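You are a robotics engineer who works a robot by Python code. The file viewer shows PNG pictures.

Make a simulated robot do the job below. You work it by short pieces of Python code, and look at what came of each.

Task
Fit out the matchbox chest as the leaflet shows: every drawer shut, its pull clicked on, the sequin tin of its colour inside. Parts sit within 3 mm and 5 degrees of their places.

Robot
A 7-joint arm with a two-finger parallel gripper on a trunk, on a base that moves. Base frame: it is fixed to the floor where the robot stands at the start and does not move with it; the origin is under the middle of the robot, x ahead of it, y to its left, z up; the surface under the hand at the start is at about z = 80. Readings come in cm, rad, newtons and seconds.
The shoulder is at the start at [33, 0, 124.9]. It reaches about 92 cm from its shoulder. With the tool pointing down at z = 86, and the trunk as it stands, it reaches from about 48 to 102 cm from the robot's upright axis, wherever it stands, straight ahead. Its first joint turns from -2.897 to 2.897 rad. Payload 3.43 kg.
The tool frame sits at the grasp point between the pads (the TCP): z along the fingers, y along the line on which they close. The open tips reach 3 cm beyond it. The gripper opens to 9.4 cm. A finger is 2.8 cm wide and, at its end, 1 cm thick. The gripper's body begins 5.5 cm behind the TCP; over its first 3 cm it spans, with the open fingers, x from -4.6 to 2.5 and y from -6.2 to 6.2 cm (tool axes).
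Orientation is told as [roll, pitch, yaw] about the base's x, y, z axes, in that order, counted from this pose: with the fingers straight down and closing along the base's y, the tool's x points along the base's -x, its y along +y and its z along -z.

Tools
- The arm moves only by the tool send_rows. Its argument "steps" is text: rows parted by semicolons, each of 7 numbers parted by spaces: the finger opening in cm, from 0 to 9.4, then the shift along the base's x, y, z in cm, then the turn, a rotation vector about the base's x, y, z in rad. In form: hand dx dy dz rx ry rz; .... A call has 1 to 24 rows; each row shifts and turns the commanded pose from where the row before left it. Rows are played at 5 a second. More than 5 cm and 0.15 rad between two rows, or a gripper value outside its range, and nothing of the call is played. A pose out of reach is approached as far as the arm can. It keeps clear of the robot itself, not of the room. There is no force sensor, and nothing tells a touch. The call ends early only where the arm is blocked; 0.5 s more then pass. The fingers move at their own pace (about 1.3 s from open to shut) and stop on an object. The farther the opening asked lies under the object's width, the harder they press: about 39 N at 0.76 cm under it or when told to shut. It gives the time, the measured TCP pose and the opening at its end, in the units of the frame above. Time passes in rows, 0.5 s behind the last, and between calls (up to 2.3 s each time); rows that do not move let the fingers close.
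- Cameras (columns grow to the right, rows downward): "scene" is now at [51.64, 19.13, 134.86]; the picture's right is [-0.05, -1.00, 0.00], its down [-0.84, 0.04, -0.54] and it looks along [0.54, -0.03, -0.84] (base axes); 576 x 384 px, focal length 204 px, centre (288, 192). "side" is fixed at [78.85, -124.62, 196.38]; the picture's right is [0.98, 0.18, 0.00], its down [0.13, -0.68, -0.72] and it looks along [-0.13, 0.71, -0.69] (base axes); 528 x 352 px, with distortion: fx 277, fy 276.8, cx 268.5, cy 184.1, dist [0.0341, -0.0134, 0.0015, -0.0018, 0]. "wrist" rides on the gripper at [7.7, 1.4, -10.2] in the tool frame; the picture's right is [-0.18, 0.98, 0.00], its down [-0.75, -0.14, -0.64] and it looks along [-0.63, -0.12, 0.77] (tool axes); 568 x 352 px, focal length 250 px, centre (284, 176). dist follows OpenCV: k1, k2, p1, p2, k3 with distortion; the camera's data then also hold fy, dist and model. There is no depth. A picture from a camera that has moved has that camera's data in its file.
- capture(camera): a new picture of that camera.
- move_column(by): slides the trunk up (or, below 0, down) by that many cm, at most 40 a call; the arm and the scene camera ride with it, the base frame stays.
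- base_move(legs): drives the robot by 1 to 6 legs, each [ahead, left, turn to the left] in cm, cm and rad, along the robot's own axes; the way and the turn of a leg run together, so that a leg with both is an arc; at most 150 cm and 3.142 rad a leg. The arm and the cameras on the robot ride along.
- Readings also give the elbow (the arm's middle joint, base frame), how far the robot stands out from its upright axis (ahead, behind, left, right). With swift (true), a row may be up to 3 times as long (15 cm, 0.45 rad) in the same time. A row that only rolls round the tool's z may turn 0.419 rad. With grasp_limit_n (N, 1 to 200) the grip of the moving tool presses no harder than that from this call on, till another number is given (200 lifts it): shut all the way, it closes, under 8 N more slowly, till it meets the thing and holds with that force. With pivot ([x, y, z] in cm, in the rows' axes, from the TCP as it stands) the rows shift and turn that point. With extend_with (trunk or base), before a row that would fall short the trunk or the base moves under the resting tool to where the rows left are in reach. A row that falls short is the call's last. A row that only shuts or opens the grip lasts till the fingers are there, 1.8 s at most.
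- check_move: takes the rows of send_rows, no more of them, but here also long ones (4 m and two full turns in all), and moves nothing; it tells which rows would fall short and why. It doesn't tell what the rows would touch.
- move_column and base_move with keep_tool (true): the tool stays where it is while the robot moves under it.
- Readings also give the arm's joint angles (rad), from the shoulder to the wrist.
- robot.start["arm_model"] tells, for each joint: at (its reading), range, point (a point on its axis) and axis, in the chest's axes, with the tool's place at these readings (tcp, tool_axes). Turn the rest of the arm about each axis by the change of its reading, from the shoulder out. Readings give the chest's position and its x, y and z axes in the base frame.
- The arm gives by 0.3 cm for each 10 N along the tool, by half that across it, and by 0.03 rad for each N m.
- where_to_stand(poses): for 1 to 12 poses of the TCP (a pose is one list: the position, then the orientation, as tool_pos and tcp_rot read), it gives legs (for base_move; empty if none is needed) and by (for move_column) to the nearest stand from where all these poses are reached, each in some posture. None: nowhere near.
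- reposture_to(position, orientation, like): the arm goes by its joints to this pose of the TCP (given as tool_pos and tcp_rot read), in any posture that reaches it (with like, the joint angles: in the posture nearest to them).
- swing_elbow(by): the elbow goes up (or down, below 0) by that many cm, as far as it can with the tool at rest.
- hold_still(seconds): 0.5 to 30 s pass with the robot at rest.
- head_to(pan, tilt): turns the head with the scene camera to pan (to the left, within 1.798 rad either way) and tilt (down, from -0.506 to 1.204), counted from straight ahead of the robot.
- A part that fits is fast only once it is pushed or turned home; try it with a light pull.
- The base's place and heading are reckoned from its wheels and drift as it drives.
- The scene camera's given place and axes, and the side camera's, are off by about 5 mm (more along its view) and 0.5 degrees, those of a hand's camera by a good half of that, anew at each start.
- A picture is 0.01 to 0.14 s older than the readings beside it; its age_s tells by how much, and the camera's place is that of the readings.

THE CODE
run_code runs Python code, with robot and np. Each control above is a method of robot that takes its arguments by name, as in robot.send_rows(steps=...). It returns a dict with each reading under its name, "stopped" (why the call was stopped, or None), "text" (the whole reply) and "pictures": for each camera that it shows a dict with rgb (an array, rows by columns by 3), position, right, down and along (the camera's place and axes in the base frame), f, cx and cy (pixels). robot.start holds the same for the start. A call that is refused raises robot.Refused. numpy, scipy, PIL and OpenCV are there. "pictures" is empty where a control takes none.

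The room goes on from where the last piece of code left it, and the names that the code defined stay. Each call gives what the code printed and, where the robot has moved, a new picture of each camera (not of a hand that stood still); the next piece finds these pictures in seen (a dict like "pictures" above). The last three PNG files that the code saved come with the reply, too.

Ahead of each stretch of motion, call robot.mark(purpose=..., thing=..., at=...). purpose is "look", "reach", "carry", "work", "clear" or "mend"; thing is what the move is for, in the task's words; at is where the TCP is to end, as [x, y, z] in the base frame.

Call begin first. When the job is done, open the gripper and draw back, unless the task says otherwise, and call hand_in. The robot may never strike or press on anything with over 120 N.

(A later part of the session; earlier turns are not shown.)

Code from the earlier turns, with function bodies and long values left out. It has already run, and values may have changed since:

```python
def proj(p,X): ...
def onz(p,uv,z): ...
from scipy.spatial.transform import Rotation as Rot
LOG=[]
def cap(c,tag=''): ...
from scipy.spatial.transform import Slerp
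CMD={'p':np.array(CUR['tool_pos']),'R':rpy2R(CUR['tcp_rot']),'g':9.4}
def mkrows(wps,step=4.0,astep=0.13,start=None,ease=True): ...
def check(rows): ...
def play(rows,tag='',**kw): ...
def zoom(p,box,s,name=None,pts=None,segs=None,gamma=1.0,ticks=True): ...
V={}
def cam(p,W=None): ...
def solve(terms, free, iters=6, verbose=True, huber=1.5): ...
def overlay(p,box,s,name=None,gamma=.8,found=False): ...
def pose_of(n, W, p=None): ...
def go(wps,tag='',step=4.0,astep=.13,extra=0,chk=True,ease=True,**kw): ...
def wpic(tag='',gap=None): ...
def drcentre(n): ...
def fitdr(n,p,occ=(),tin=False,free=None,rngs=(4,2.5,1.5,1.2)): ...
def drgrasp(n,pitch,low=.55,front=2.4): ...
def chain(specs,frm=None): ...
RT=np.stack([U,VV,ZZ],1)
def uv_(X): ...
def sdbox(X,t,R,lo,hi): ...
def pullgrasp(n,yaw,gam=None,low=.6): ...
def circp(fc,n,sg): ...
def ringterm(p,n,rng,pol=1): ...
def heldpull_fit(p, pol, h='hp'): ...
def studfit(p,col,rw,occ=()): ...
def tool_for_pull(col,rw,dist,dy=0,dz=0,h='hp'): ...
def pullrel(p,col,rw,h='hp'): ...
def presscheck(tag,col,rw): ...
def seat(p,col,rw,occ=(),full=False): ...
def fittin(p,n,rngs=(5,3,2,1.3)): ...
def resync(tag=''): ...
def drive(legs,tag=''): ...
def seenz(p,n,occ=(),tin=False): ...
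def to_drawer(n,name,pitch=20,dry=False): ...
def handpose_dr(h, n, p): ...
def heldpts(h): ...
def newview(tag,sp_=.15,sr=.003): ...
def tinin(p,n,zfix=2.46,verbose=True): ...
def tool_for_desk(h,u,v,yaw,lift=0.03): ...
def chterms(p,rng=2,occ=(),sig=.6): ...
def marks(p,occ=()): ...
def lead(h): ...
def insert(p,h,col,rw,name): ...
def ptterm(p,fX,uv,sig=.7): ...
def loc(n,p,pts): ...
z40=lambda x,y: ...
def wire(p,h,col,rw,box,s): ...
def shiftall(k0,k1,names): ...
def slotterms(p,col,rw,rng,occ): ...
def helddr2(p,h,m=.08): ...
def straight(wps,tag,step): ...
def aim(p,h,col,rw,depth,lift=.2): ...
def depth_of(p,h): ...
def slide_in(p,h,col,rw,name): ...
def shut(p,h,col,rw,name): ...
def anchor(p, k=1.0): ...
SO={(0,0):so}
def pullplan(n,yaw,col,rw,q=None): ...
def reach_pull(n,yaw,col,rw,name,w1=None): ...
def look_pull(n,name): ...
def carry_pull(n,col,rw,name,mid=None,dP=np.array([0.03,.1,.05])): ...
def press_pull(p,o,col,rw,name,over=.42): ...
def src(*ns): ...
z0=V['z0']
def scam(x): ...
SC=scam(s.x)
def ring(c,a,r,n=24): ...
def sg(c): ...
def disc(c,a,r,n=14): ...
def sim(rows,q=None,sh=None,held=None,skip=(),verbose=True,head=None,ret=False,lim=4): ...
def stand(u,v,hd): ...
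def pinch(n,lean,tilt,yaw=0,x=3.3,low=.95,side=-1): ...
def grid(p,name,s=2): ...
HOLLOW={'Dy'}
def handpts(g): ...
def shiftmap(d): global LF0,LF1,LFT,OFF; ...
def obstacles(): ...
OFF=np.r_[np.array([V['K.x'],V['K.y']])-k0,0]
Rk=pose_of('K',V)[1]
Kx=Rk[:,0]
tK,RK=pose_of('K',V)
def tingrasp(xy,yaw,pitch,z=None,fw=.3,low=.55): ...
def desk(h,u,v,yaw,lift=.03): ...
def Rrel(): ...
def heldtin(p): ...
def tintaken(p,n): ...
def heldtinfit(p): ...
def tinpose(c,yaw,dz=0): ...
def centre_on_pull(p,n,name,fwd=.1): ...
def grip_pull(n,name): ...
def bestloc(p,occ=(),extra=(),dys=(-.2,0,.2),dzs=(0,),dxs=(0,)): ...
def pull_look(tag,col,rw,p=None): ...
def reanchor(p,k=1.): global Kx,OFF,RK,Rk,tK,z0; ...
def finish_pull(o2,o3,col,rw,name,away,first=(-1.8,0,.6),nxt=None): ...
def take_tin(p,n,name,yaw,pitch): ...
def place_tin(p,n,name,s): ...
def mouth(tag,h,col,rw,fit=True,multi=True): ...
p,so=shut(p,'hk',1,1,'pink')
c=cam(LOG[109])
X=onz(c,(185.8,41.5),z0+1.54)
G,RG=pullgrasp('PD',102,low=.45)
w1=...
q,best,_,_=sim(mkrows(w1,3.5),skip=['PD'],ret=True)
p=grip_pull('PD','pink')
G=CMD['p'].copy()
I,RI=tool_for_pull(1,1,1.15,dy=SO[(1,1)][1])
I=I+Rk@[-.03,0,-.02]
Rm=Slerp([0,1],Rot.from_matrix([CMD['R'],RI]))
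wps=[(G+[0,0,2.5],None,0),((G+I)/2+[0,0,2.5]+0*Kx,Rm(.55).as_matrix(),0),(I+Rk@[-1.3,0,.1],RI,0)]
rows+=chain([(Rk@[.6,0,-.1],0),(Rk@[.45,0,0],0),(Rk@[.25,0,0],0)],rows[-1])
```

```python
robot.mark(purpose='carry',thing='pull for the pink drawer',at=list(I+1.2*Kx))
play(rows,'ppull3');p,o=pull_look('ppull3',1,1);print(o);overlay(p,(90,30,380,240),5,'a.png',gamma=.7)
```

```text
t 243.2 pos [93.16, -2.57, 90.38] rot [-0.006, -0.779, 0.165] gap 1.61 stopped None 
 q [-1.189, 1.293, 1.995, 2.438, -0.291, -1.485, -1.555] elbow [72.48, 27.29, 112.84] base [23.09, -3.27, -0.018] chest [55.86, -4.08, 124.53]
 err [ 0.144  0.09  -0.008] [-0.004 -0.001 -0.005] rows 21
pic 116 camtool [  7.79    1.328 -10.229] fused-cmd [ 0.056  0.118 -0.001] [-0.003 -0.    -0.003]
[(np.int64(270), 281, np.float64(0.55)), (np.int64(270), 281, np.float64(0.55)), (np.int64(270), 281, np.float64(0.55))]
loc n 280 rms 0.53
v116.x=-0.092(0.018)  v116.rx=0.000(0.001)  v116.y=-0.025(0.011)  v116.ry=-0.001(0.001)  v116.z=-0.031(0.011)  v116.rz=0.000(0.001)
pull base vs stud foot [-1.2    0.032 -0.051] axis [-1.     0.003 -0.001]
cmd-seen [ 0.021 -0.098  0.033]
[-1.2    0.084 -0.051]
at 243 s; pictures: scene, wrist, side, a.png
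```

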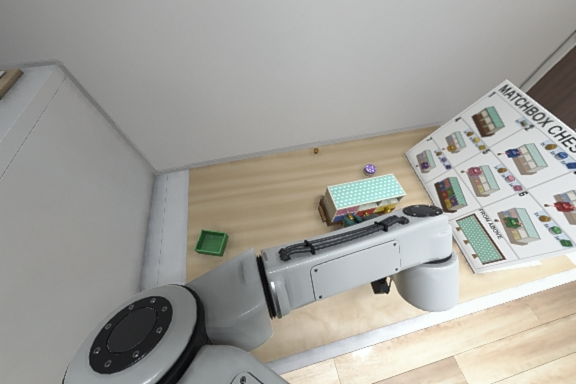

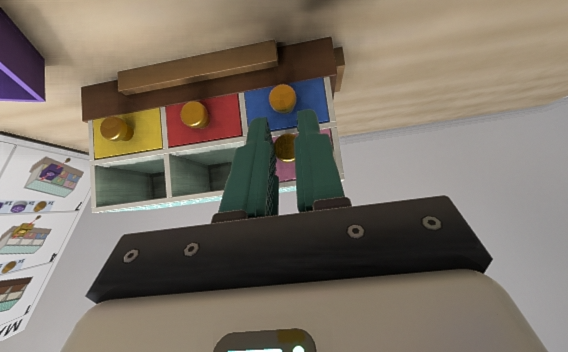

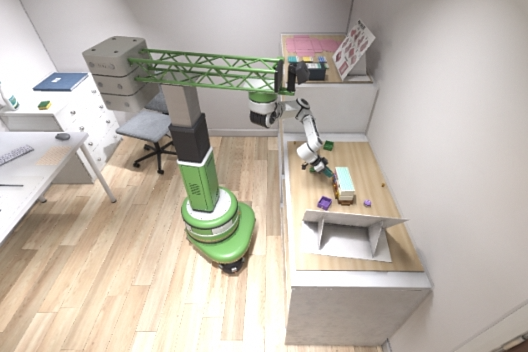

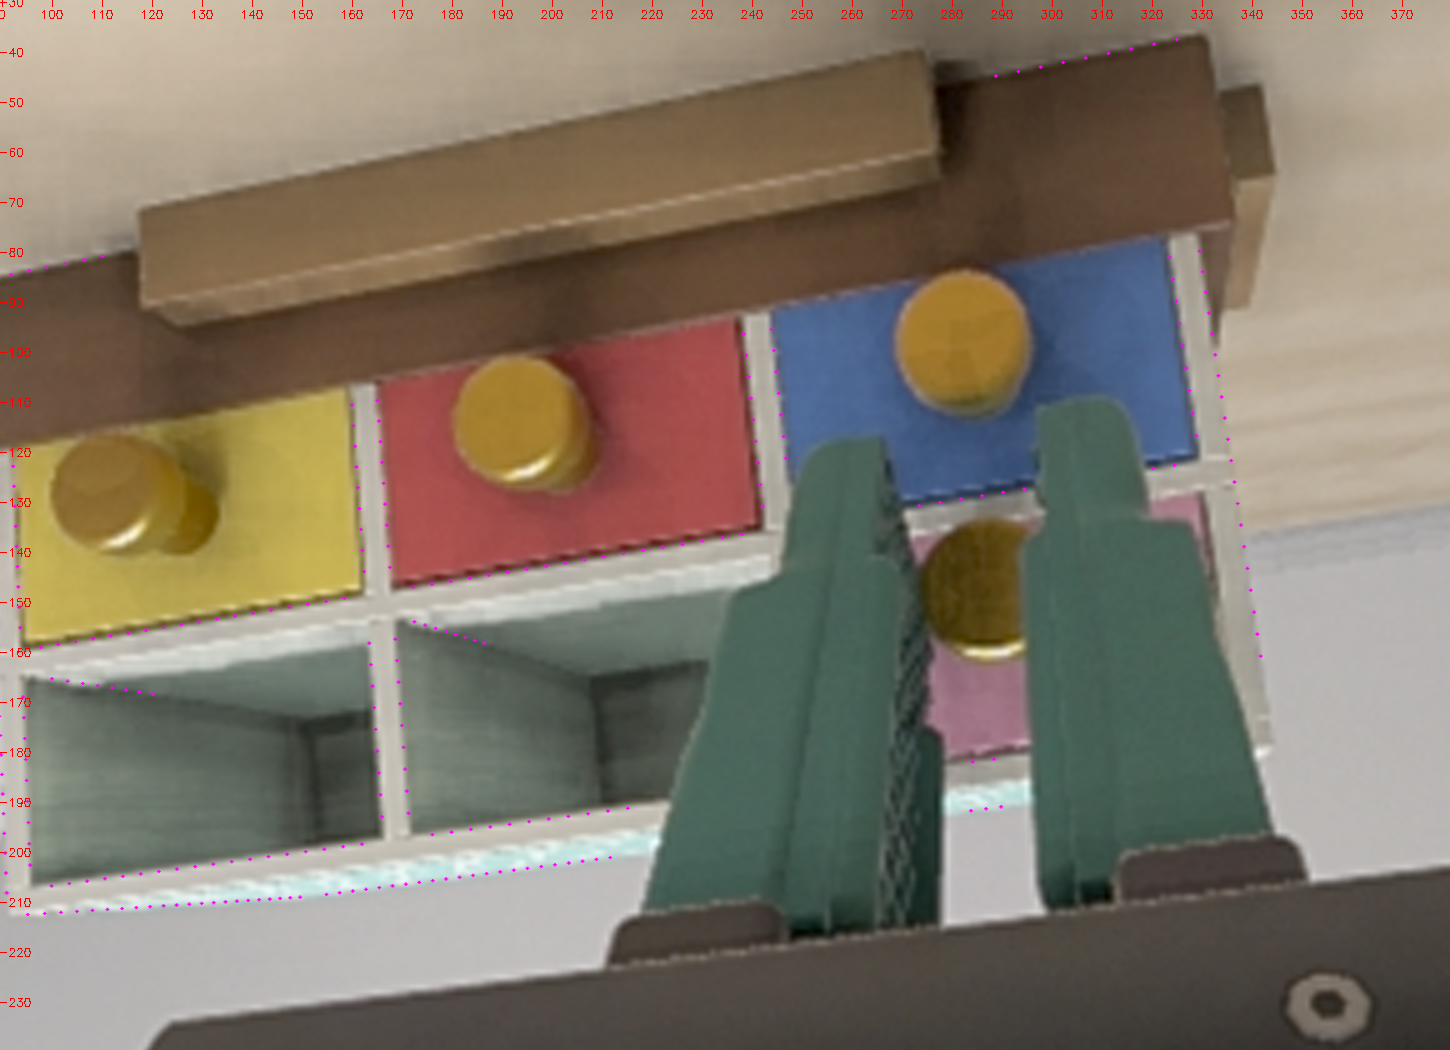

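```python
reanchor(p);o=pullrel(p,1,1);o[1]-=SO[(1,1)][1]
o2,o3=press_pull(p,o,1,1,'pink')
```

```text
K.x=98.768(0.011)  K.y=-8.044(0.011)  K.a=0.159(0.002)
z0=80.880(0.048)
pull base vs stud foot [-1.2    0.032 -0.051] axis [-1.     0.003 -0.001]
t 244.1 pos [93.91, -2.7, 90.46] rot [-0.005, -0.779, 0.167] gap 1.61 stopped None 
 q [-1.18, 1.292, 1.981, 2.417, -0.302, -1.477, -1.546] elbow [72.74, 26.96, 112.89] base [23.08, -3.26, -0.018] chest [55.85, -4.07, 124.54]
 err [ 0.089 -0.074 -0.009] [-0.003 -0.001 -0.002] rows 3
pic 117 camtool [  7.898   1.46  -10.25 ] fused-cmd [-0.001  0.067 -0.022] [-0.002 -0.001 -0.   ]
loc n 256 rms 0.52
v117.x=0.029(0.018)  v117.rx=0.001(0.001)  v117.y=-0.031(0.011)  v117.ry=-0.001(0.001)  v117.z=0.006(0.012)  v117.rz=-0.000(0.001)
pull base vs stud foot [-0.433 -0.082  0.004] axis [-1.    -0.    -0.001]
cmd - seen (chest axes) [-0.04  -0.075  0.03 ]
t 245.0 pos [94.25, -2.52, 90.51] rot [-0.004, -0.775, 0.169] gap 1.61 stopped None 
 q [-1.178, 1.293, 1.97, 2.403, -0.316, -1.468, -1.538] elbow [72.74, 26.96, 112.89] base [23.07, -3.26, -0.018] chest [55.74, -4.11, 124.56]
 err [-0.379 -0.024  0.121] [-0.003  0.003  0.001] rows 3
pic 118 camtool [  7.661   1.417 -10.168] fused-cmd [-0.388  0.131  0.132] [-0.003  0.004  0.003]
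loc n 262 rms 0.52
v118.x=-0.015(0.017)  v118.rx=0.001(0.001)  v118.y=-0.088(0.010)  v118.ry=-0.001(0.001)  v118.z=-0.037(0.011)  v118.rz=-0.001(0.001)
pull base vs stud foot [-0.051 -0.043  0.035] axis [-1.    -0.002  0.003]
cmd - seen (chest axes) [ 0.391 -0.106 -0.095]
pressed by 0.4655803260741294
t 245.9 pos [93.64, -2.57, 90.36] rot [-0.003, -0.781, 0.169] gap 1.61 stopped None 
 q [-1.178, 1.295, 1.986, 2.423, -0.297, -1.482, -1.557] elbow [73.09, 26.97, 113.21] base [23.1, -3.27, -0.018] chest [55.84, -4.19, 124.68]
 err [ 0.063  0.095 -0.109] [-0.002 -0.003  0.001] rows 3
pic 119 camtool [  7.667   1.404 -10.209] fused-cmd [ 0.038  0.121 -0.015] [-0.001 -0.002  0.003]
loc n 254 rms 0.49
v119.x=0.049(0.019)  v119.rx=0.000(0.001)  v119.y=-0.079(0.011)  v119.ry=-0.002(0.001)  v119.z=0.020(0.012)  v119.rz=-0.000(0.001)
pull base vs stud foot [-0.587 -0.043  0.038] axis [-1.    -0.003 -0.004]
cmd - seen (chest axes) [-0.13  -0.104  0.004]
at 246 s; pictures: scene, wrist, side, a.png
```

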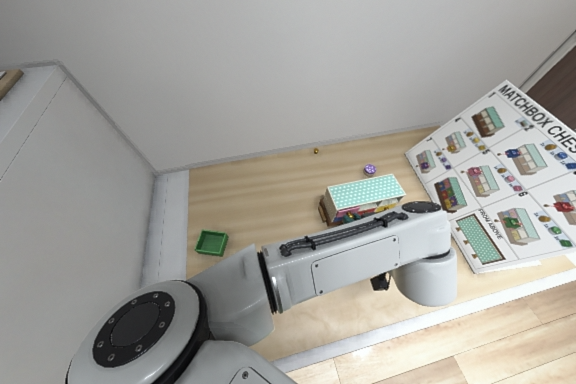

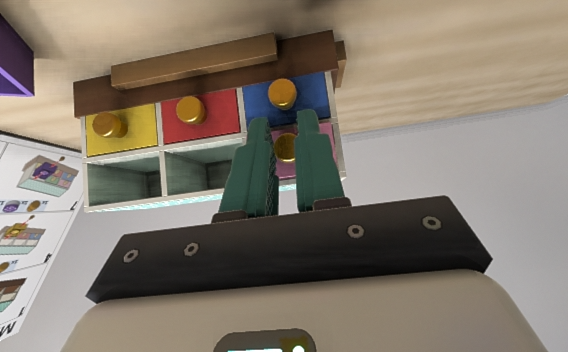

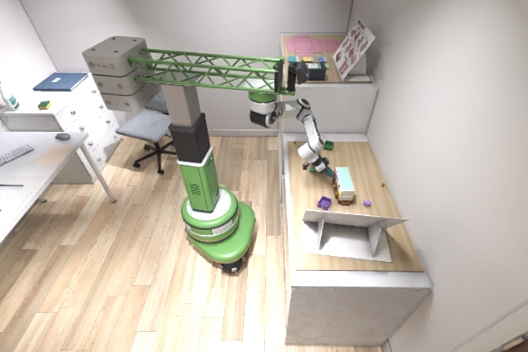

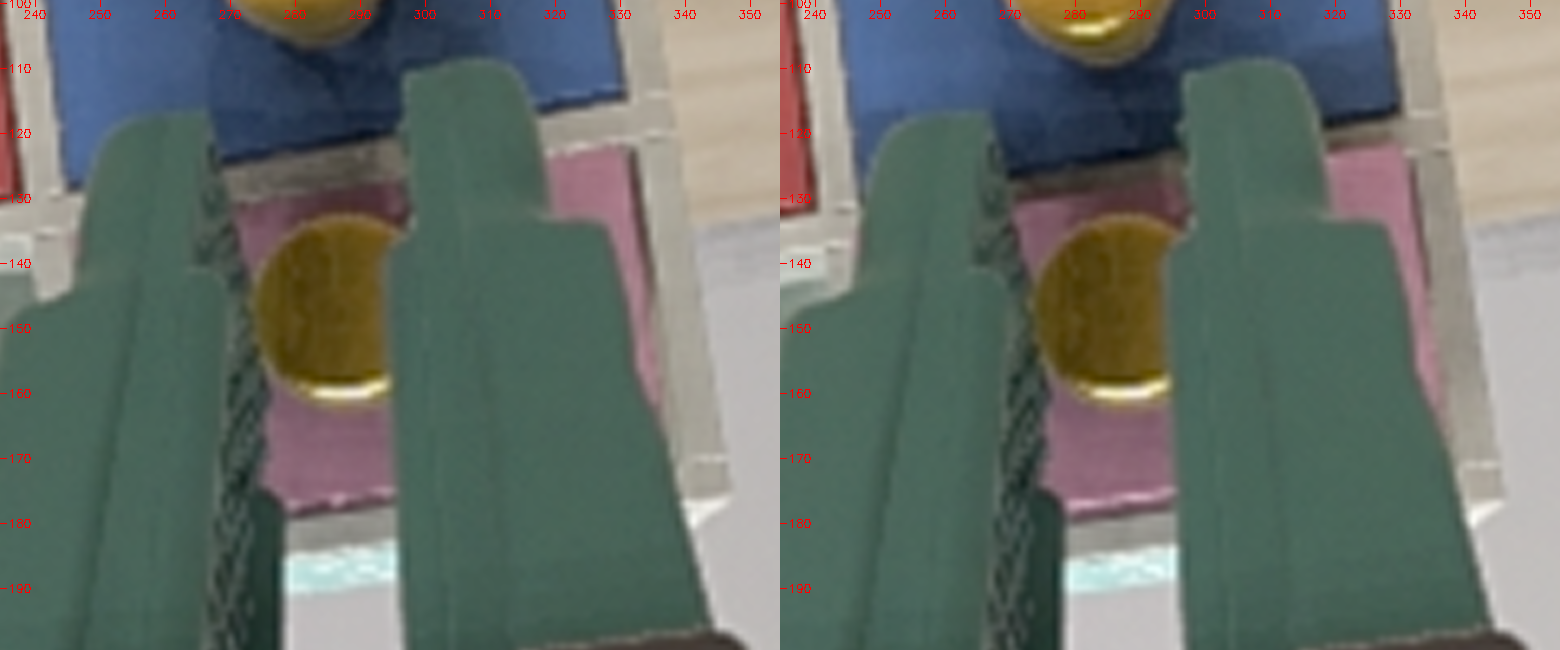

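```python
pC2=cap('scene','g0');pS2=cap('side','g0')
tg_,Rg_=pose_of('Dg',V)
pts=np.array([[V['tg.x'],V['tg.y'],z0+2],[V['PE.x'],V['PE.y'],z0+1.5],[V['tv.x'],V['tv.y'],z0+2],[V['PF.x'],V['PF.y'],z0+1.2]]+[tg_+Rg_@x for x in([0,2.9,3.18],[0,-2.9,3.18],[6.75,2.9,3],[6.75,-2.9,3])]+[tK+RK@[7.2,s*9.7,10.39] for s in(1,-1)])
S=[proj(pC2,np.array([RT@[u,v,z]+OFF for u in(70,126)])) for v,z in[(37,80),(39.5,80),(41,80),(39.5,119)]]
zoom(pC2,(0,40,420,384),3.3,'a.png',pts=proj(pC2,pts),segs=S,gamma=.8)
zoom(pS2,(270,60,400,170),9,'b.png',gamma=.9,segs=[proj(SC,np.array([RT@[u,v,z] for u in(64,126)])) for v,z in[(37,80),(39.5,80),(39.5,119)]])
print(proj(pC2,pts).round(1))
```

```text
[[316.2 270.2]
 [188.2 350.5]
 [371.3 165.8]
 [315.5 148.2]
 [198.1 226. ]
 [189.4 247.3]
 [222.7 229.6]
 [215.5 251.2]
 [326.6 183.5]
 [394.6 170.4]]
at 246 s; pictures: a.png, b.png
```

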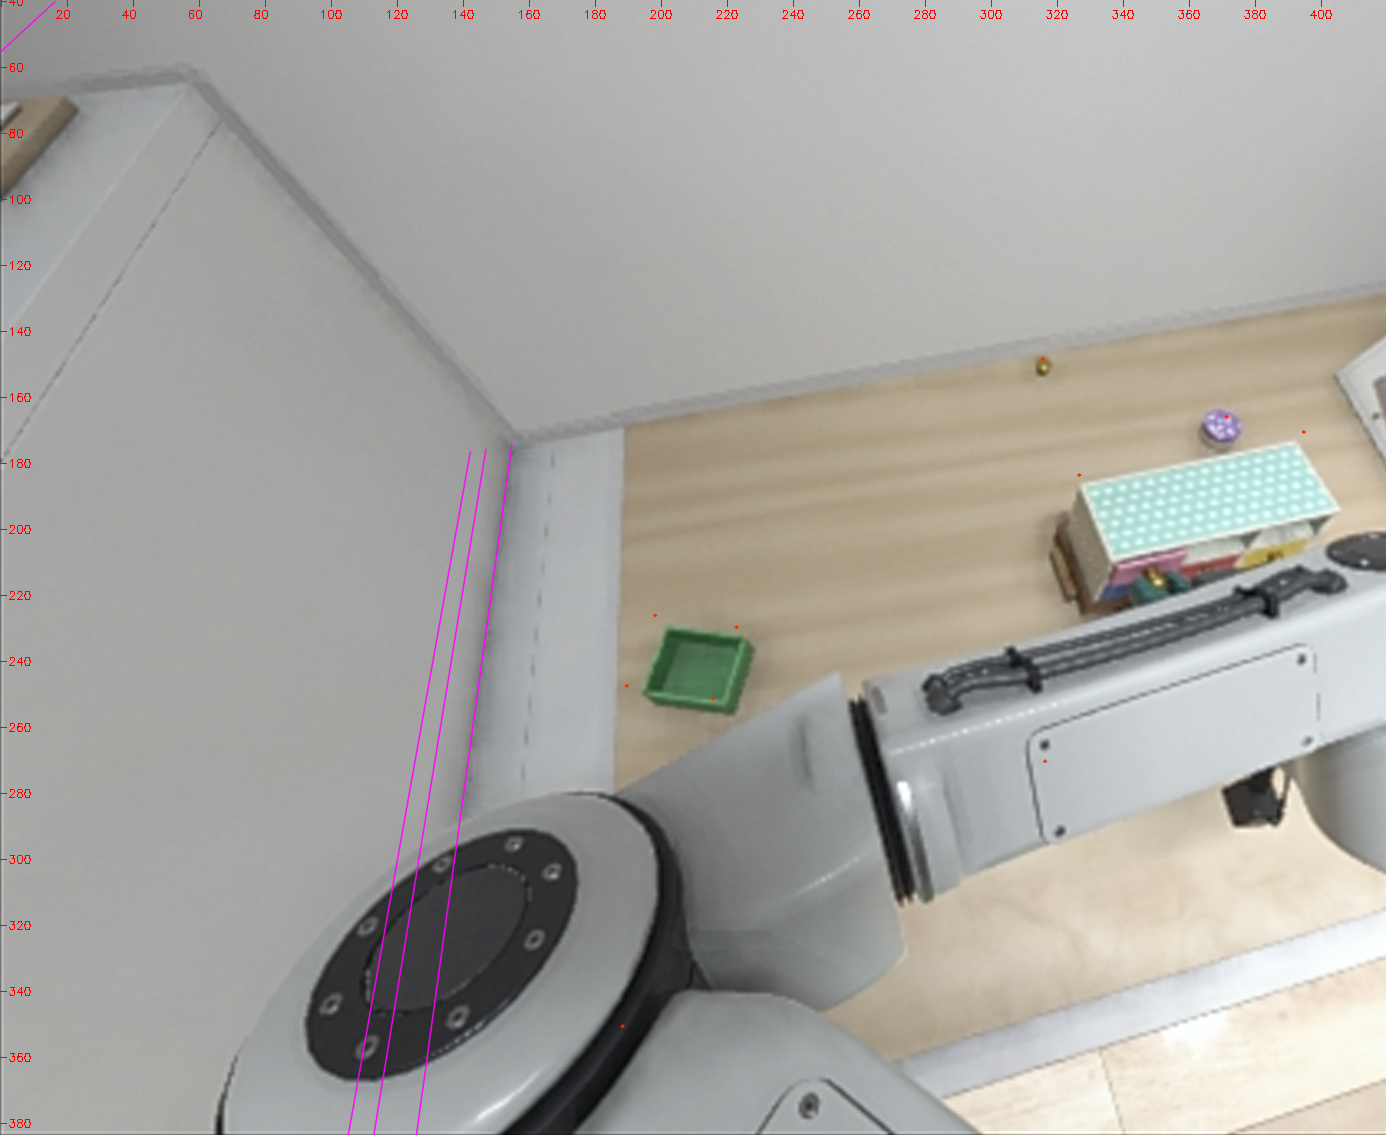

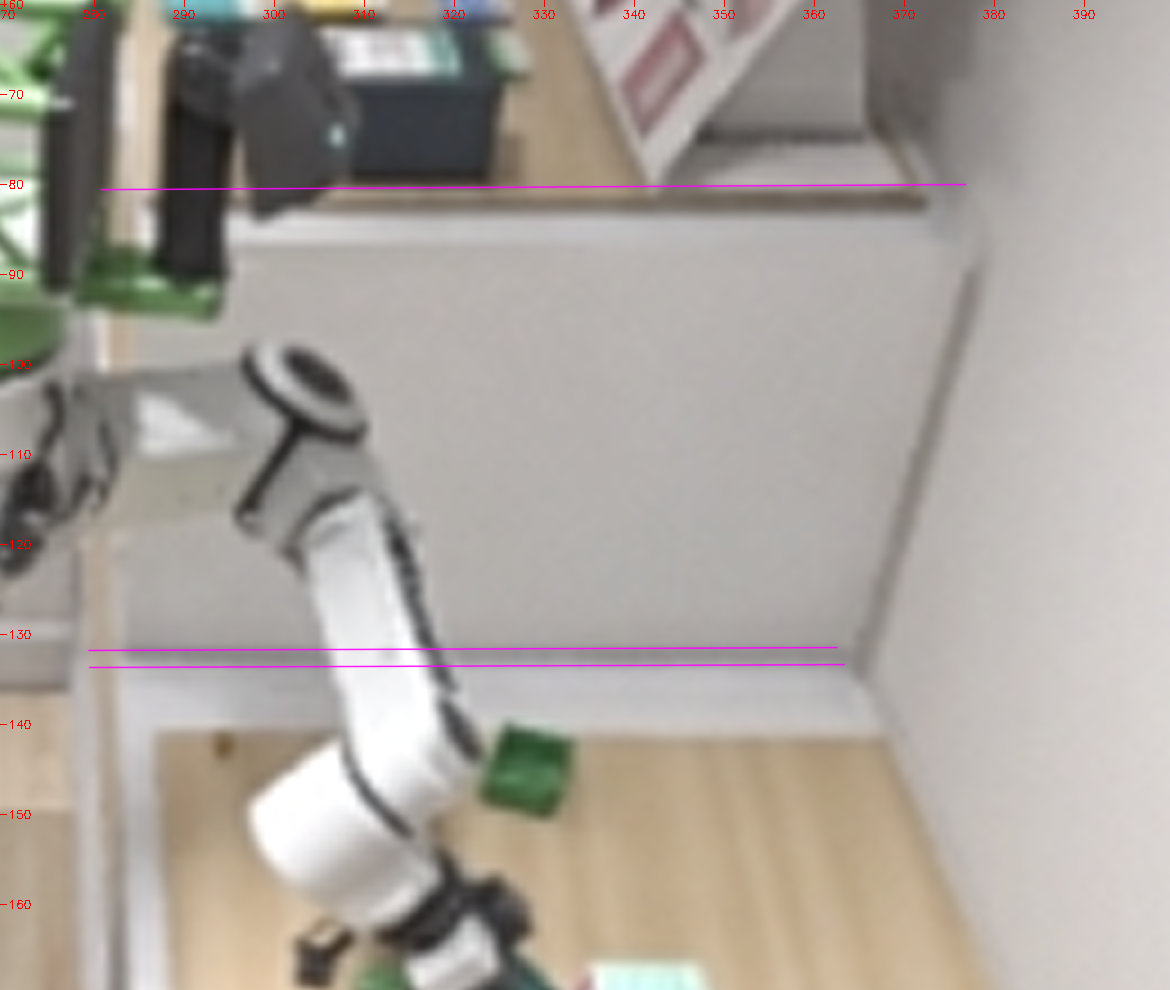

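```python
CABV=[36.0]
_obs3=obstacles
def obstacles():
    O=_obs3();O['cabinet']=(OFF,RT,[62,CABV[0],0],[130,100,117]);O['cabtop']=(OFF,RT,[62,41,0],[130,100,140]);return O
HOLLOW.clear()
print(uv_(pose_of('Dg',V)[0]-OFF),np.degrees(V['Dg.a']),uv_(np.array([V['PE.x'],V['PE.y'],0])-OFF))
az=np.degrees(V['Dg.a']);p0=CMD['p']+.64*Kx
for tpitch in(0,):
    Gt,Rt=tingrasp((V['tg.x'],V['tg.y']),0,tpitch,low=1.0);Rm=Slerp([0,1],Rot.from_matrix([CMD['R'],Rt]))
    aw=[(p0+Rk@[-1.5,0,.6],None,3.2),(p0+Rk@[-4.5,4,1],Rm(.45).as_matrix(),4.5),(Gt+[0,0,3.5],Rt,5)]
    r1=mkrows(aw+[(Gt,Rt,5)],3,start=dict(CMD,p=p0,g=2.8));q=sim(r1,skip=['tg'])
    Pt,Rp=tingrasp(drcentre('Dg'),az+90,tpitch,V['z0']+.44,low=1.0)
    r2=mkrows([(Gt+[0,0,3.5],None,0),(Pt+[0,-2,4.5],Rp,0),(Pt+[0,0,3.7],Rp,0),(Pt,Rp,0)],4,start=r1[-1]);q=sim([dict(r,gap=3.7) for r in r2],q,skip=['tg','Dg'],lim=7)
    for pitch in(0,5,10):
        G,RG=drgrasp('Dg',pitch);Rm=Slerp([0,1],Rot.from_matrix([Rp,RG]))
        r3=mkrows([(Pt+[0,0,3.3],None,4),((Pt+G)/2+[0,0,5.5],Rm(.4).as_matrix(),6),(G+[0,0,4.2],RG,7.4),(G,RG,7.4)],2.5,start=r2[-1]);print(pitch,end=' ');sim(r3,q,skip=['tg','Dg'],lim=7)
```

```text
[98.402 22.451 80.88 ] -101.7805923517166 [74.525 24.077  0.   ]
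ik err 0.0001 q end [-1.32  1.53  2.14  2.08 -1.23 -1.1  -0.86] min margin [1.51 0.56 0.43 0.11 1.59 0.5  1.45] elbow [ 68.  31. 121.]
   fingers/desk 1.0@8, fingers/chest 2.1@0, fingers/pull10 2.7@0, fingers/pull00 3.7@0 | rows 9
ik err 0.0001 q end [-1.41  1.51  2.05  1.24 -1.67 -1.09  0.39] min margin [1.43 0.51 0.47 0.44 1.16 0.87 2.15] elbow [ 65.  32. 121.]
   fingers/desk 1.4@10, fore/cabinet 5.2@9, housing/cabinet 5.3@10 | rows 11
0 ik err 0.0002 q end [-1.41  1.45  2.    1.12 -1.65 -1.13  2.05] min margin [1.42 0.59 0.52 1.09 1.16 0.82 0.95] elbow [ 65.  31. 119.]
   fingers/desk 0.5@16, housing/cabinet 2.9@16, fore/cabinet 3.0@14, cam/cabinet 3.4@11 | rows 17
5 ik err 0.0000 q end [-1.39  1.41  1.96  1.03 -1.72 -1.2   2.15] min margin [1.41 0.6  0.52 1.   1.12 0.76 0.85] elbow [ 66.  31. 118.]
   fingers/desk 0.5@16, housing/cabinet 0.8@16, fore/cabinet 1.2@14, cam/cabinet 2.4@11, housing/cabtop 5.8@16, fore/cabtop 6.2@14 | rows 17
10 ik err 0.0000 q end [-1.37  1.38  1.93  0.93 -1.78 -1.28  2.25] min margin [1.41 0.6  0.52 0.89 1.06 0.69 0.75] elbow [ 66.  31. 116.]
   housing/cabinet -1.2@14, fore/cabinet -0.5@14, fingers/desk 0.5@16, cam/cabinet 1.4@12, housing/cabtop 3.8@14, fore/cabtop 4.5@14, wrist/cabinet 6.3@14, cam/cabtop 6.4@12 | rows 17
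at 246 s; pictures: none, as the robot has not moved
```

```python
Gt,Rt=tingrasp((V['tg.x'],V['tg.y']),0,0);Rm=Slerp([0,1],Rot.from_matrix([CMD['R'],Rt]))
p=finish_pull(o2,o3,1,1,'pink',lambda p0:[(p0+Rk@[-5,4,.8],Rm(.5).as_matrix(),4.5),(Gt+[0,0,3.7],Rt,5)],first=(-1.6,0,.6),nxt=('green sequin tin',Gt))
fittin(p,'tg');overlay(p,(150,40,450,240),4.5,'a.png',gamma=.8)
```

```text
t 246.6 pos [94.09, -2.63, 90.57] rot [-0.005, -0.776, 0.17] gap 1.61 stopped None 
 q [-1.175, 1.297, 1.977, 2.407, -0.311, -1.47, -1.548] elbow [72.95, 26.86, 112.95] base [23.08, -3.26, -0.018] chest [55.82, -4.19, 124.69]
 err [-0.115 -0.066  0.101] [-0.004  0.002  0.001] rows 2
t 247.6 pos [94.34, -2.64, 90.41] rot [-0.005, -0.776, 0.17] gap 2.76 stopped None 
 q [-1.171, 1.295, 1.976, 2.403, -0.311, -1.47, -1.548] elbow [73.26, 26.61, 113.25] base [23.09, -3.27, -0.018] chest [55.84, -4.21, 124.68]
 err [ 0.135 -0.076 -0.059] [-0.004  0.002  0.001] rows 1
pic 122 camtool [  7.689   1.409 -10.313] fused-cmd [0.045 0.022 0.005] [-0.003  0.002  0.002]
[(np.int64(257), 266, np.float64(0.5)), (np.int64(257), 266, np.float64(0.5)), (np.int64(257), 266, np.float64(0.5))]
loc n 266 rms 0.5
v122.x=0.010(0.016)  v122.rx=0.001(0.001)  v122.y=-0.053(0.010)  v122.ry=-0.001(0.001)  v122.z=-0.031(0.009)  v122.rz=-0.000(0.001)
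pull foot vs seat [-0.014 -0.048  0.001] 43 0.72
ik err 0.0001 q end [-1.34  1.58  2.08  2.13 -1.29 -1.14 -0.85] min margin [1.52 0.59 0.49 0.11 1.57 0.5  1.45] elbow [ 67.  31. 123.]
   fingers/pull11 0.5@0, fingers/chest 2.1@0, fingers/tg 2.4@7, fingers/pull10 2.7@0, fingers/pull00 3.7@0 | rows 8
t 249.8 pos [84.85, 7.28, 88.19] rot [-0.005, 0.001, 0.0] gap 5.24 stopped None 
 q [-1.424, 1.459, 1.99, 2.133, -1.244, -1.285, -0.792] elbow [65.12, 31.44, 118.89] base [23.09, -3.27, -0.018] chest [55.82, -4.24, 124.78]
 err [0.019 0.124 0.06 ] [-0.005  0.001  0.   ] rows 8
pic 123 camtool [  7.76    1.25  -10.029] fused-cmd [-0.032  0.079  0.012] [-0.003  0.002  0.001]
tg 50 1.05 [84.83  7.16] -> 84.74 6.98
at 250 s; pictures: scene, wrist, side, b.png, a.png
```

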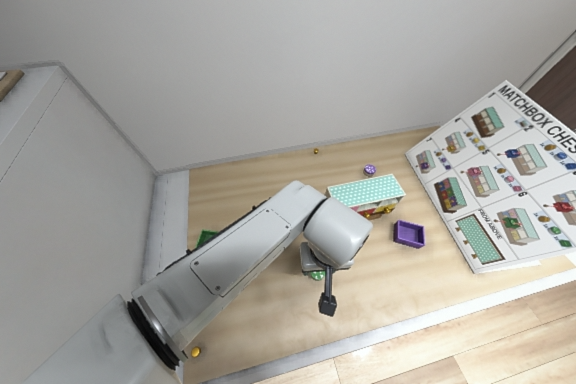

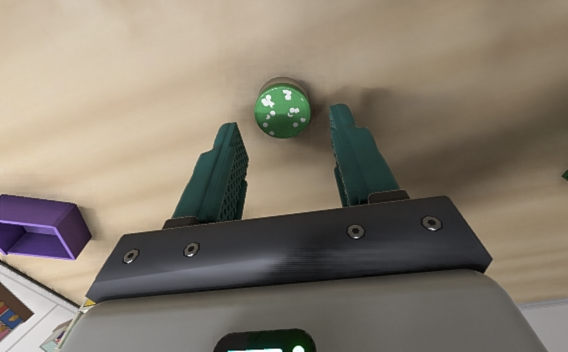

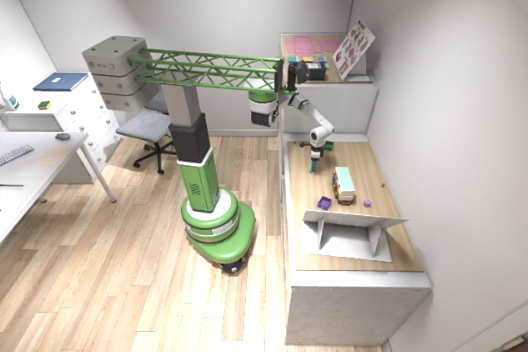

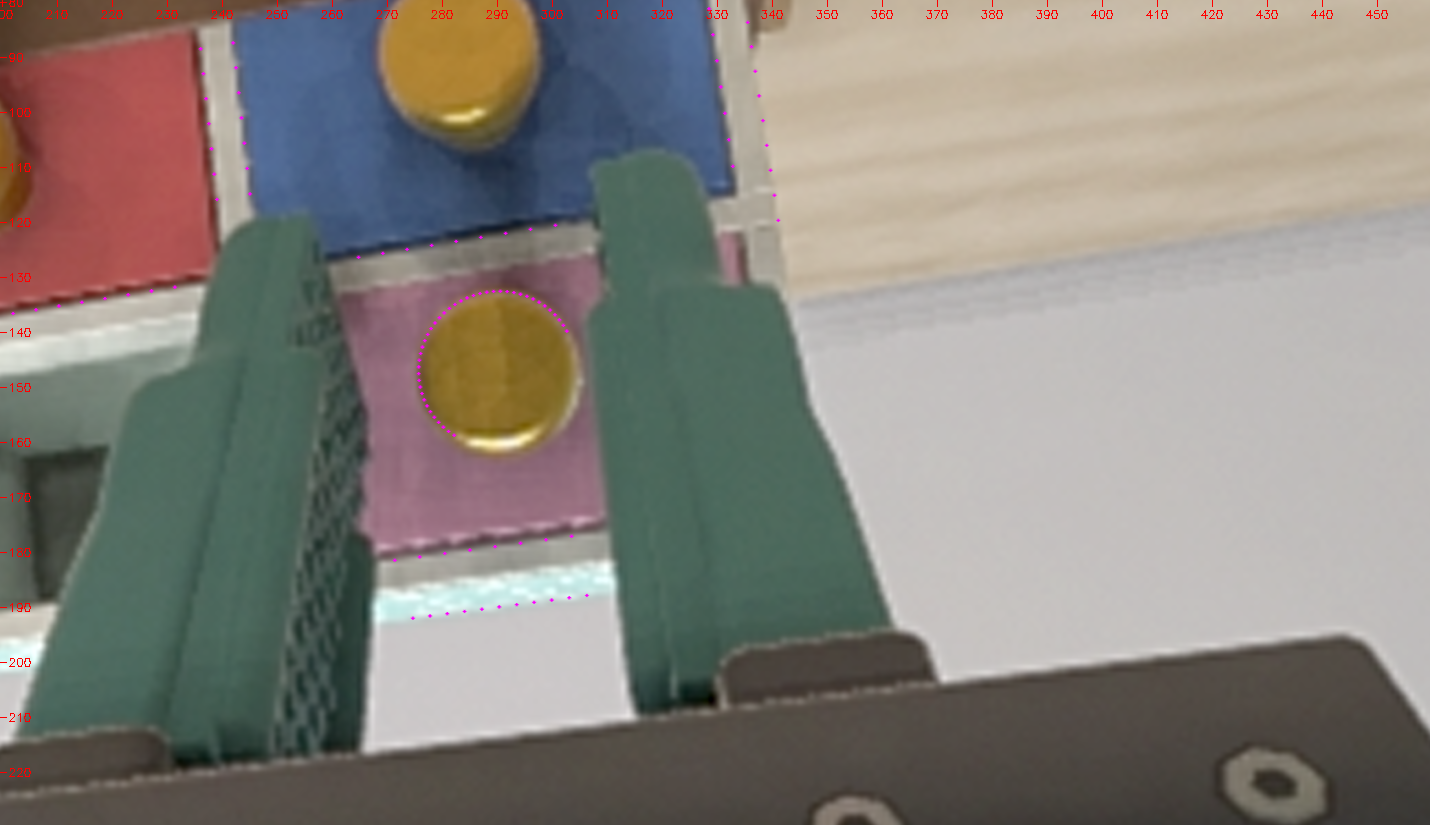

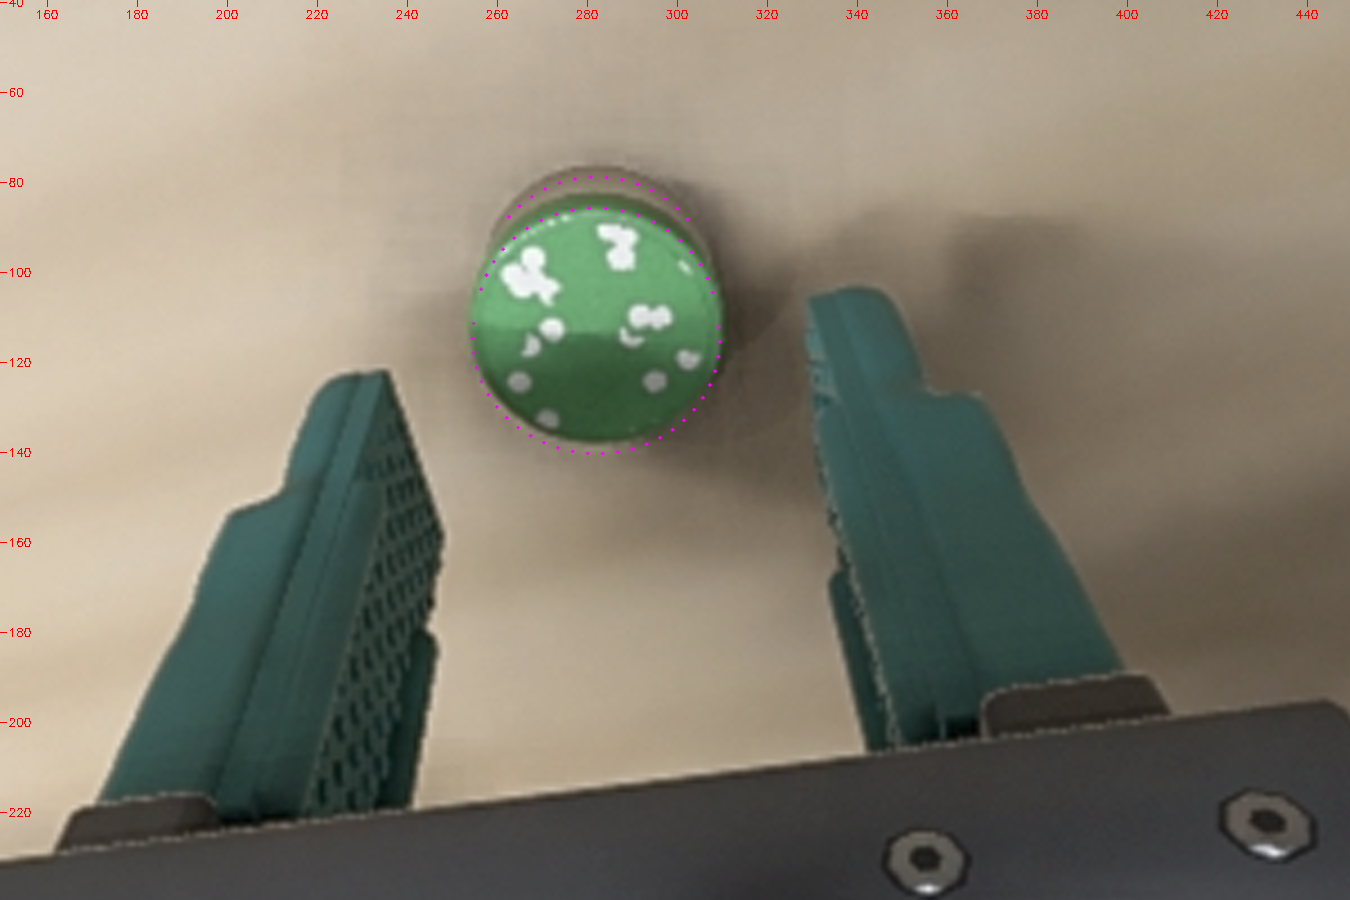

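```python
X=onz(cam(p),(282.2,112),z0+1.97);V['tg.x'],V['tg.y']=X[:2];fittin(p,'tg',(2,1.5,1.3))
p=take_tin(p,'tg','green',0,0);overlay(p,(230,100,350,200),8,'b.png',gamma=.8)
Gt=CMD['p'].copy();Pt,Rp=tinpose(drcentre('Dg'),np.degrees(V['Dg.a'])+90)
w2=[(Gt+[0,0,3],None,0),(Pt+[-1.5,-5,4.6],Rp,0),(Pt+[0,0,3.7],Rp,0)]
sim([dict(r,gap=3.7) for r in mkrows(w2,4)],lim=7)
robot.mark(purpose='carry',thing='green sequin tin',at=list(Pt))
go(w2,'gtin3')
p=wpic('gtin3');t,R=pose_of('Dg',V);zoom(p,(190,30,568,240),3.7,'a.png',gamma=.8,pts=proj(cam(p),t+np.array([[0,-2.9,3.18],[0,2.9,3.18],[6.75,-2.9,3],[6.75,2.9,3]])@R.T));sim([dict(CMD,gap=3.7)],lim=7)
```

```text
tg 62 0.7 [84.4   7.06] -> 84.54 7.01
t 250.9 pos [84.59, 6.97, 84.39] rot [-0.005, 0.001, 0.0] gap 5.02 stopped None 
 q [-1.419, 1.396, 2.051, 2.086, -1.168, -1.253, -0.787] elbow [65.23, 30.93, 116.5] base [23.09, -3.27, -0.018] chest [55.82, -4.25, 124.78]
 err [ 0.022  0.039 -0.04 ] [-0.005  0.001  0.   ] rows 3
pic 124 camtool [  7.72    1.409 -10.139] fused-cmd [-0.011  0.07  -0.003] [-0.003  0.002  0.001]
tg 63 0.64 [84.54  7.01] -> 84.53 7.01
tin top in tool [0.025 0.013 1.577]
t 252.5 pos [84.65, 6.97, 84.44] rot [-0.005, 0.001, 0.0] gap 3.66 stopped None 
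 q [-1.419, 1.395, 2.051, 2.084, -1.169, -1.255, -0.785] elbow [65.23, 30.93, 116.5] base [23.09, -3.27, -0.018] chest [55.82, -4.24, 124.78]
 err [0.082 0.039 0.01 ] [-0.005  0.001  0.   ] rows 1
pic 125 camtool [  7.7     1.449 -10.23 ] fused-cmd [0.02  0.086 0.035] [-0.003  0.001  0.   ]
htin.x=0.068(0.017)  htin.y=0.001(0.009)  htin.z=1.520(0.030)
ik err 0.0001 q end [-1.46  1.48  1.91  1.28 -1.58 -1.22  0.37] min margin [1.35 0.63 0.56 0.44 1.28 0.72 2.21] elbow [ 63.  32. 120.]
   fingers/Dg 1.4@9, fingers/desk 3.1@0, fore/cabinet 5.2@9, housing/cabinet 5.4@9 | rows 10
t 255.1 pos [94.42, 34.37, 88.56] rot [-0.003, 0.003, -0.204] gap 3.66 stopped None 
 q [-1.494, 1.401, 1.796, 1.276, -1.471, -1.312, 0.375] elbow [63.05, 31.61, 117.87] base [23.09, -3.27, -0.018] chest [55.77, -4.17, 124.86]
 err [ 0.056 -0.087  0.049] [-0.002  0.004  0.002] rows 10
pic 126 camtool [ 7.724  1.422 -9.991] fused-cmd [-0.068  0.049 -0.029] [0.    0.004 0.003]
ik err 0.0002 q end [-1.48  1.4   1.79  1.28 -1.47 -1.31  0.38] min margin [1.38 0.76 0.77 1.24 1.39 0.7  2.63] elbow [ 63.  32. 118.]
   fingers/Dg 1.4@0, fingers/desk 4.6@0, fore/cabinet 5.2@0, housing/cabinet 5.4@0 | rows 1
at 255 s; pictures: scene, wrist, side, b.png, a.png
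```

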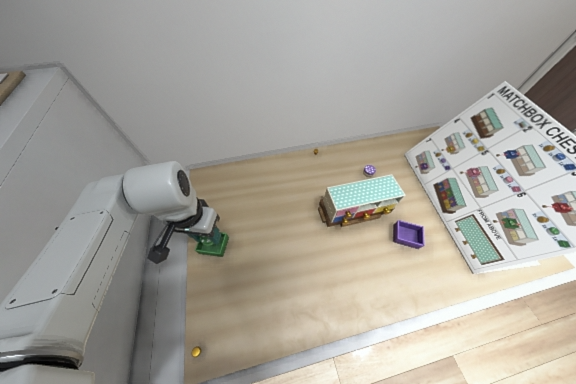

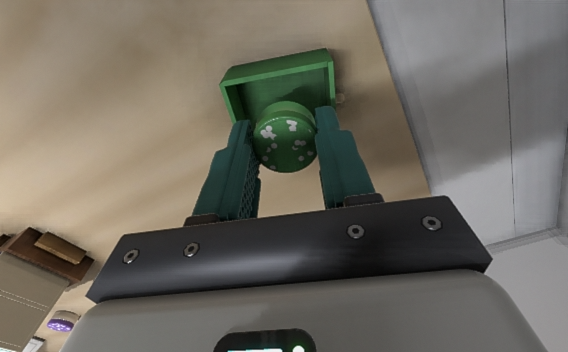

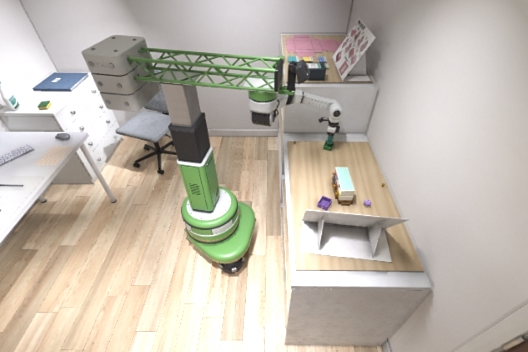

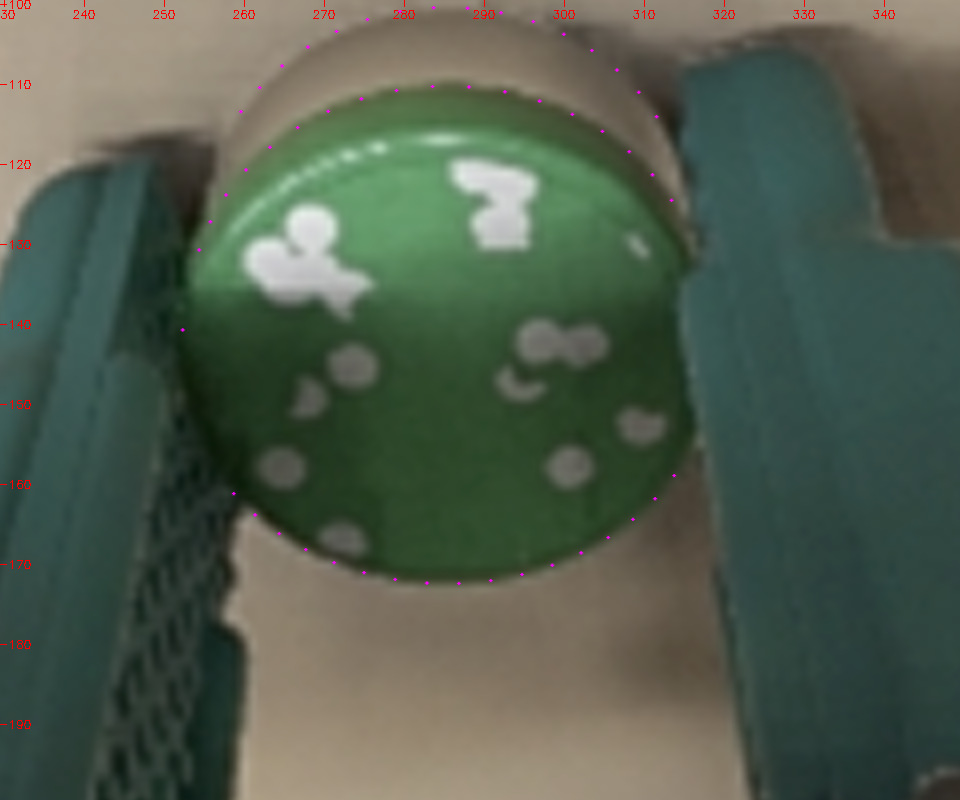

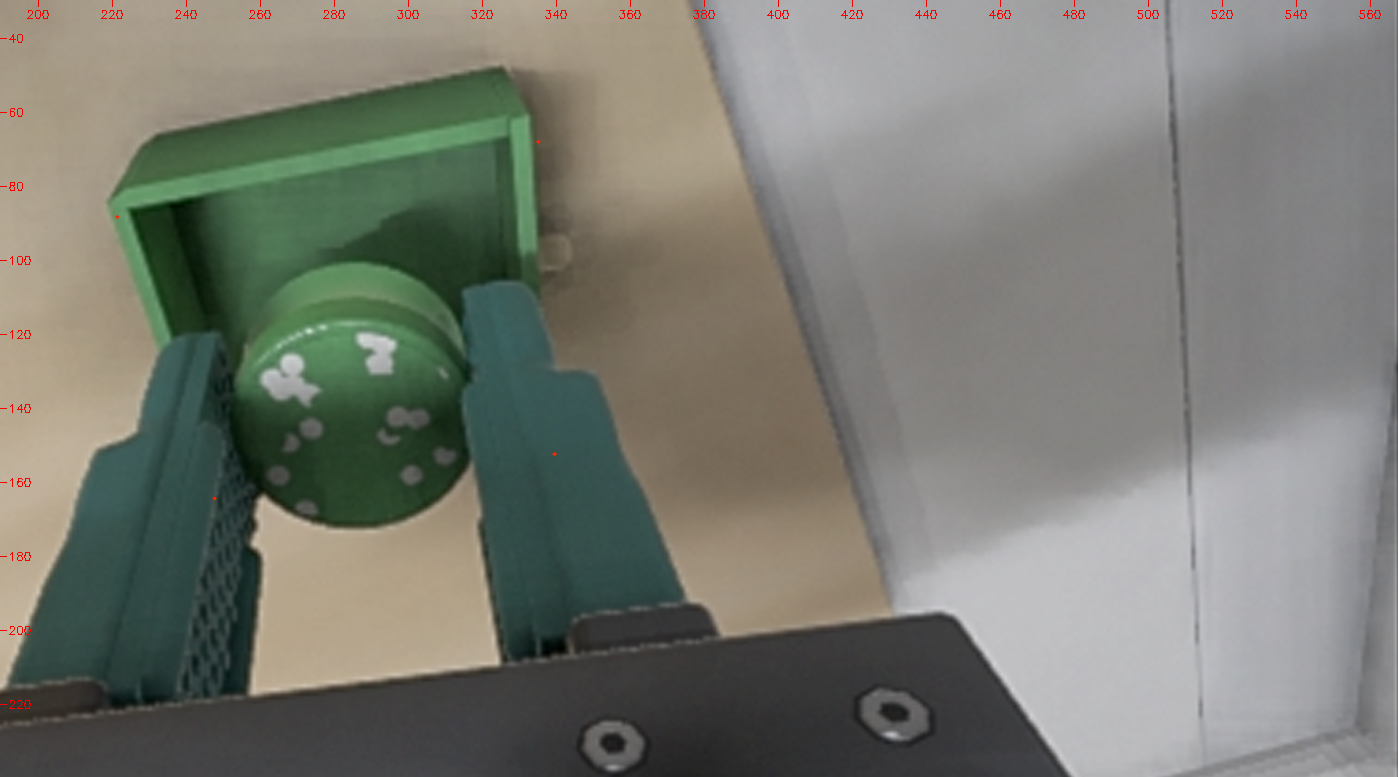

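```python
solve([ptterm(p,loc('Dg',p,[[0,-2.89,3.18],[6.7,-2.85,2.965]]),[(332.5,60.3),(218.7,84)])],['Dg.']);fitdr('Dg',p,heldtin(p));heldtinfit(p);overlay(p,(190,30,390,190),6,'b.png')
for px in[(567,135),(556.5,227),(506,40),(513,200),(378,35),(430,190)]:print(px,uv_(onz(cam(p),px,80.0)-OFF).round(1),uv_(onz(cam(p),px,z0)-OFF).round(1))
p,o=place_tin(p,'Dg','green',90);overlay(p,(190,70,390,220),6,'a.png')
```

```text
n 4 rms 0.1 med 0.1
Dg n 75 rms 0.25
Dg.x=94.567(0.010)  Dg.y=37.758(0.009)  Dg.a=-1.777(0.003)
htin.x=0.082(0.017)  htin.y=-0.002(0.010)  htin.z=1.507(0.030)
(567, 135) [112.6  37.9  80. ] [111.5  37.3  80.9]
(556.5, 227) [126.8  37.8  80. ] [125.1  37.1  80.9]
(506, 40) [101.5  34.   80. ] [101.   33.5  80.9]
(513, 200) [119.1  33.8  80. ] [117.8  33.3  80.9]
(378, 35) [96.7 26.8 80. ] [96.4 26.7 80.9]
(430, 190) [113.1  26.7  80. ] [112.   26.6  80.9]
centre [93.885 34.452 80.849] target [94.034 34.389 84.796] shift [-0.33  -0.068 -3.715]
t 256.4 pos [93.96, 34.36, 84.82] rot [-0.004, -0.001, -0.209] gap 3.66 stopped None 
 q [-1.491, 1.339, 1.815, 1.236, -1.428, -1.269, 0.4] elbow [62.83, 31.22, 115.83] base [23.09, -3.27, -0.018] chest [55.77, -4.17, 124.86]
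 err [-0.074 -0.029  0.024] [-0.004  0.004 -0.001] rows 4
pic 127 camtool [ 7.643  1.485 -9.984] fused-cmd [-0.11   0.079 -0.04 ] [-0.002  0.004 -0.   ]
Dg n 83 rms 0.34
Dg.x=94.549(0.009)  Dg.y=37.767(0.009)  Dg.a=-1.777(0.003)
tin in drawer [-0.007 -0.036  2.408]
at 256 s; pictures: scene, wrist, side, b.png, a.png
```

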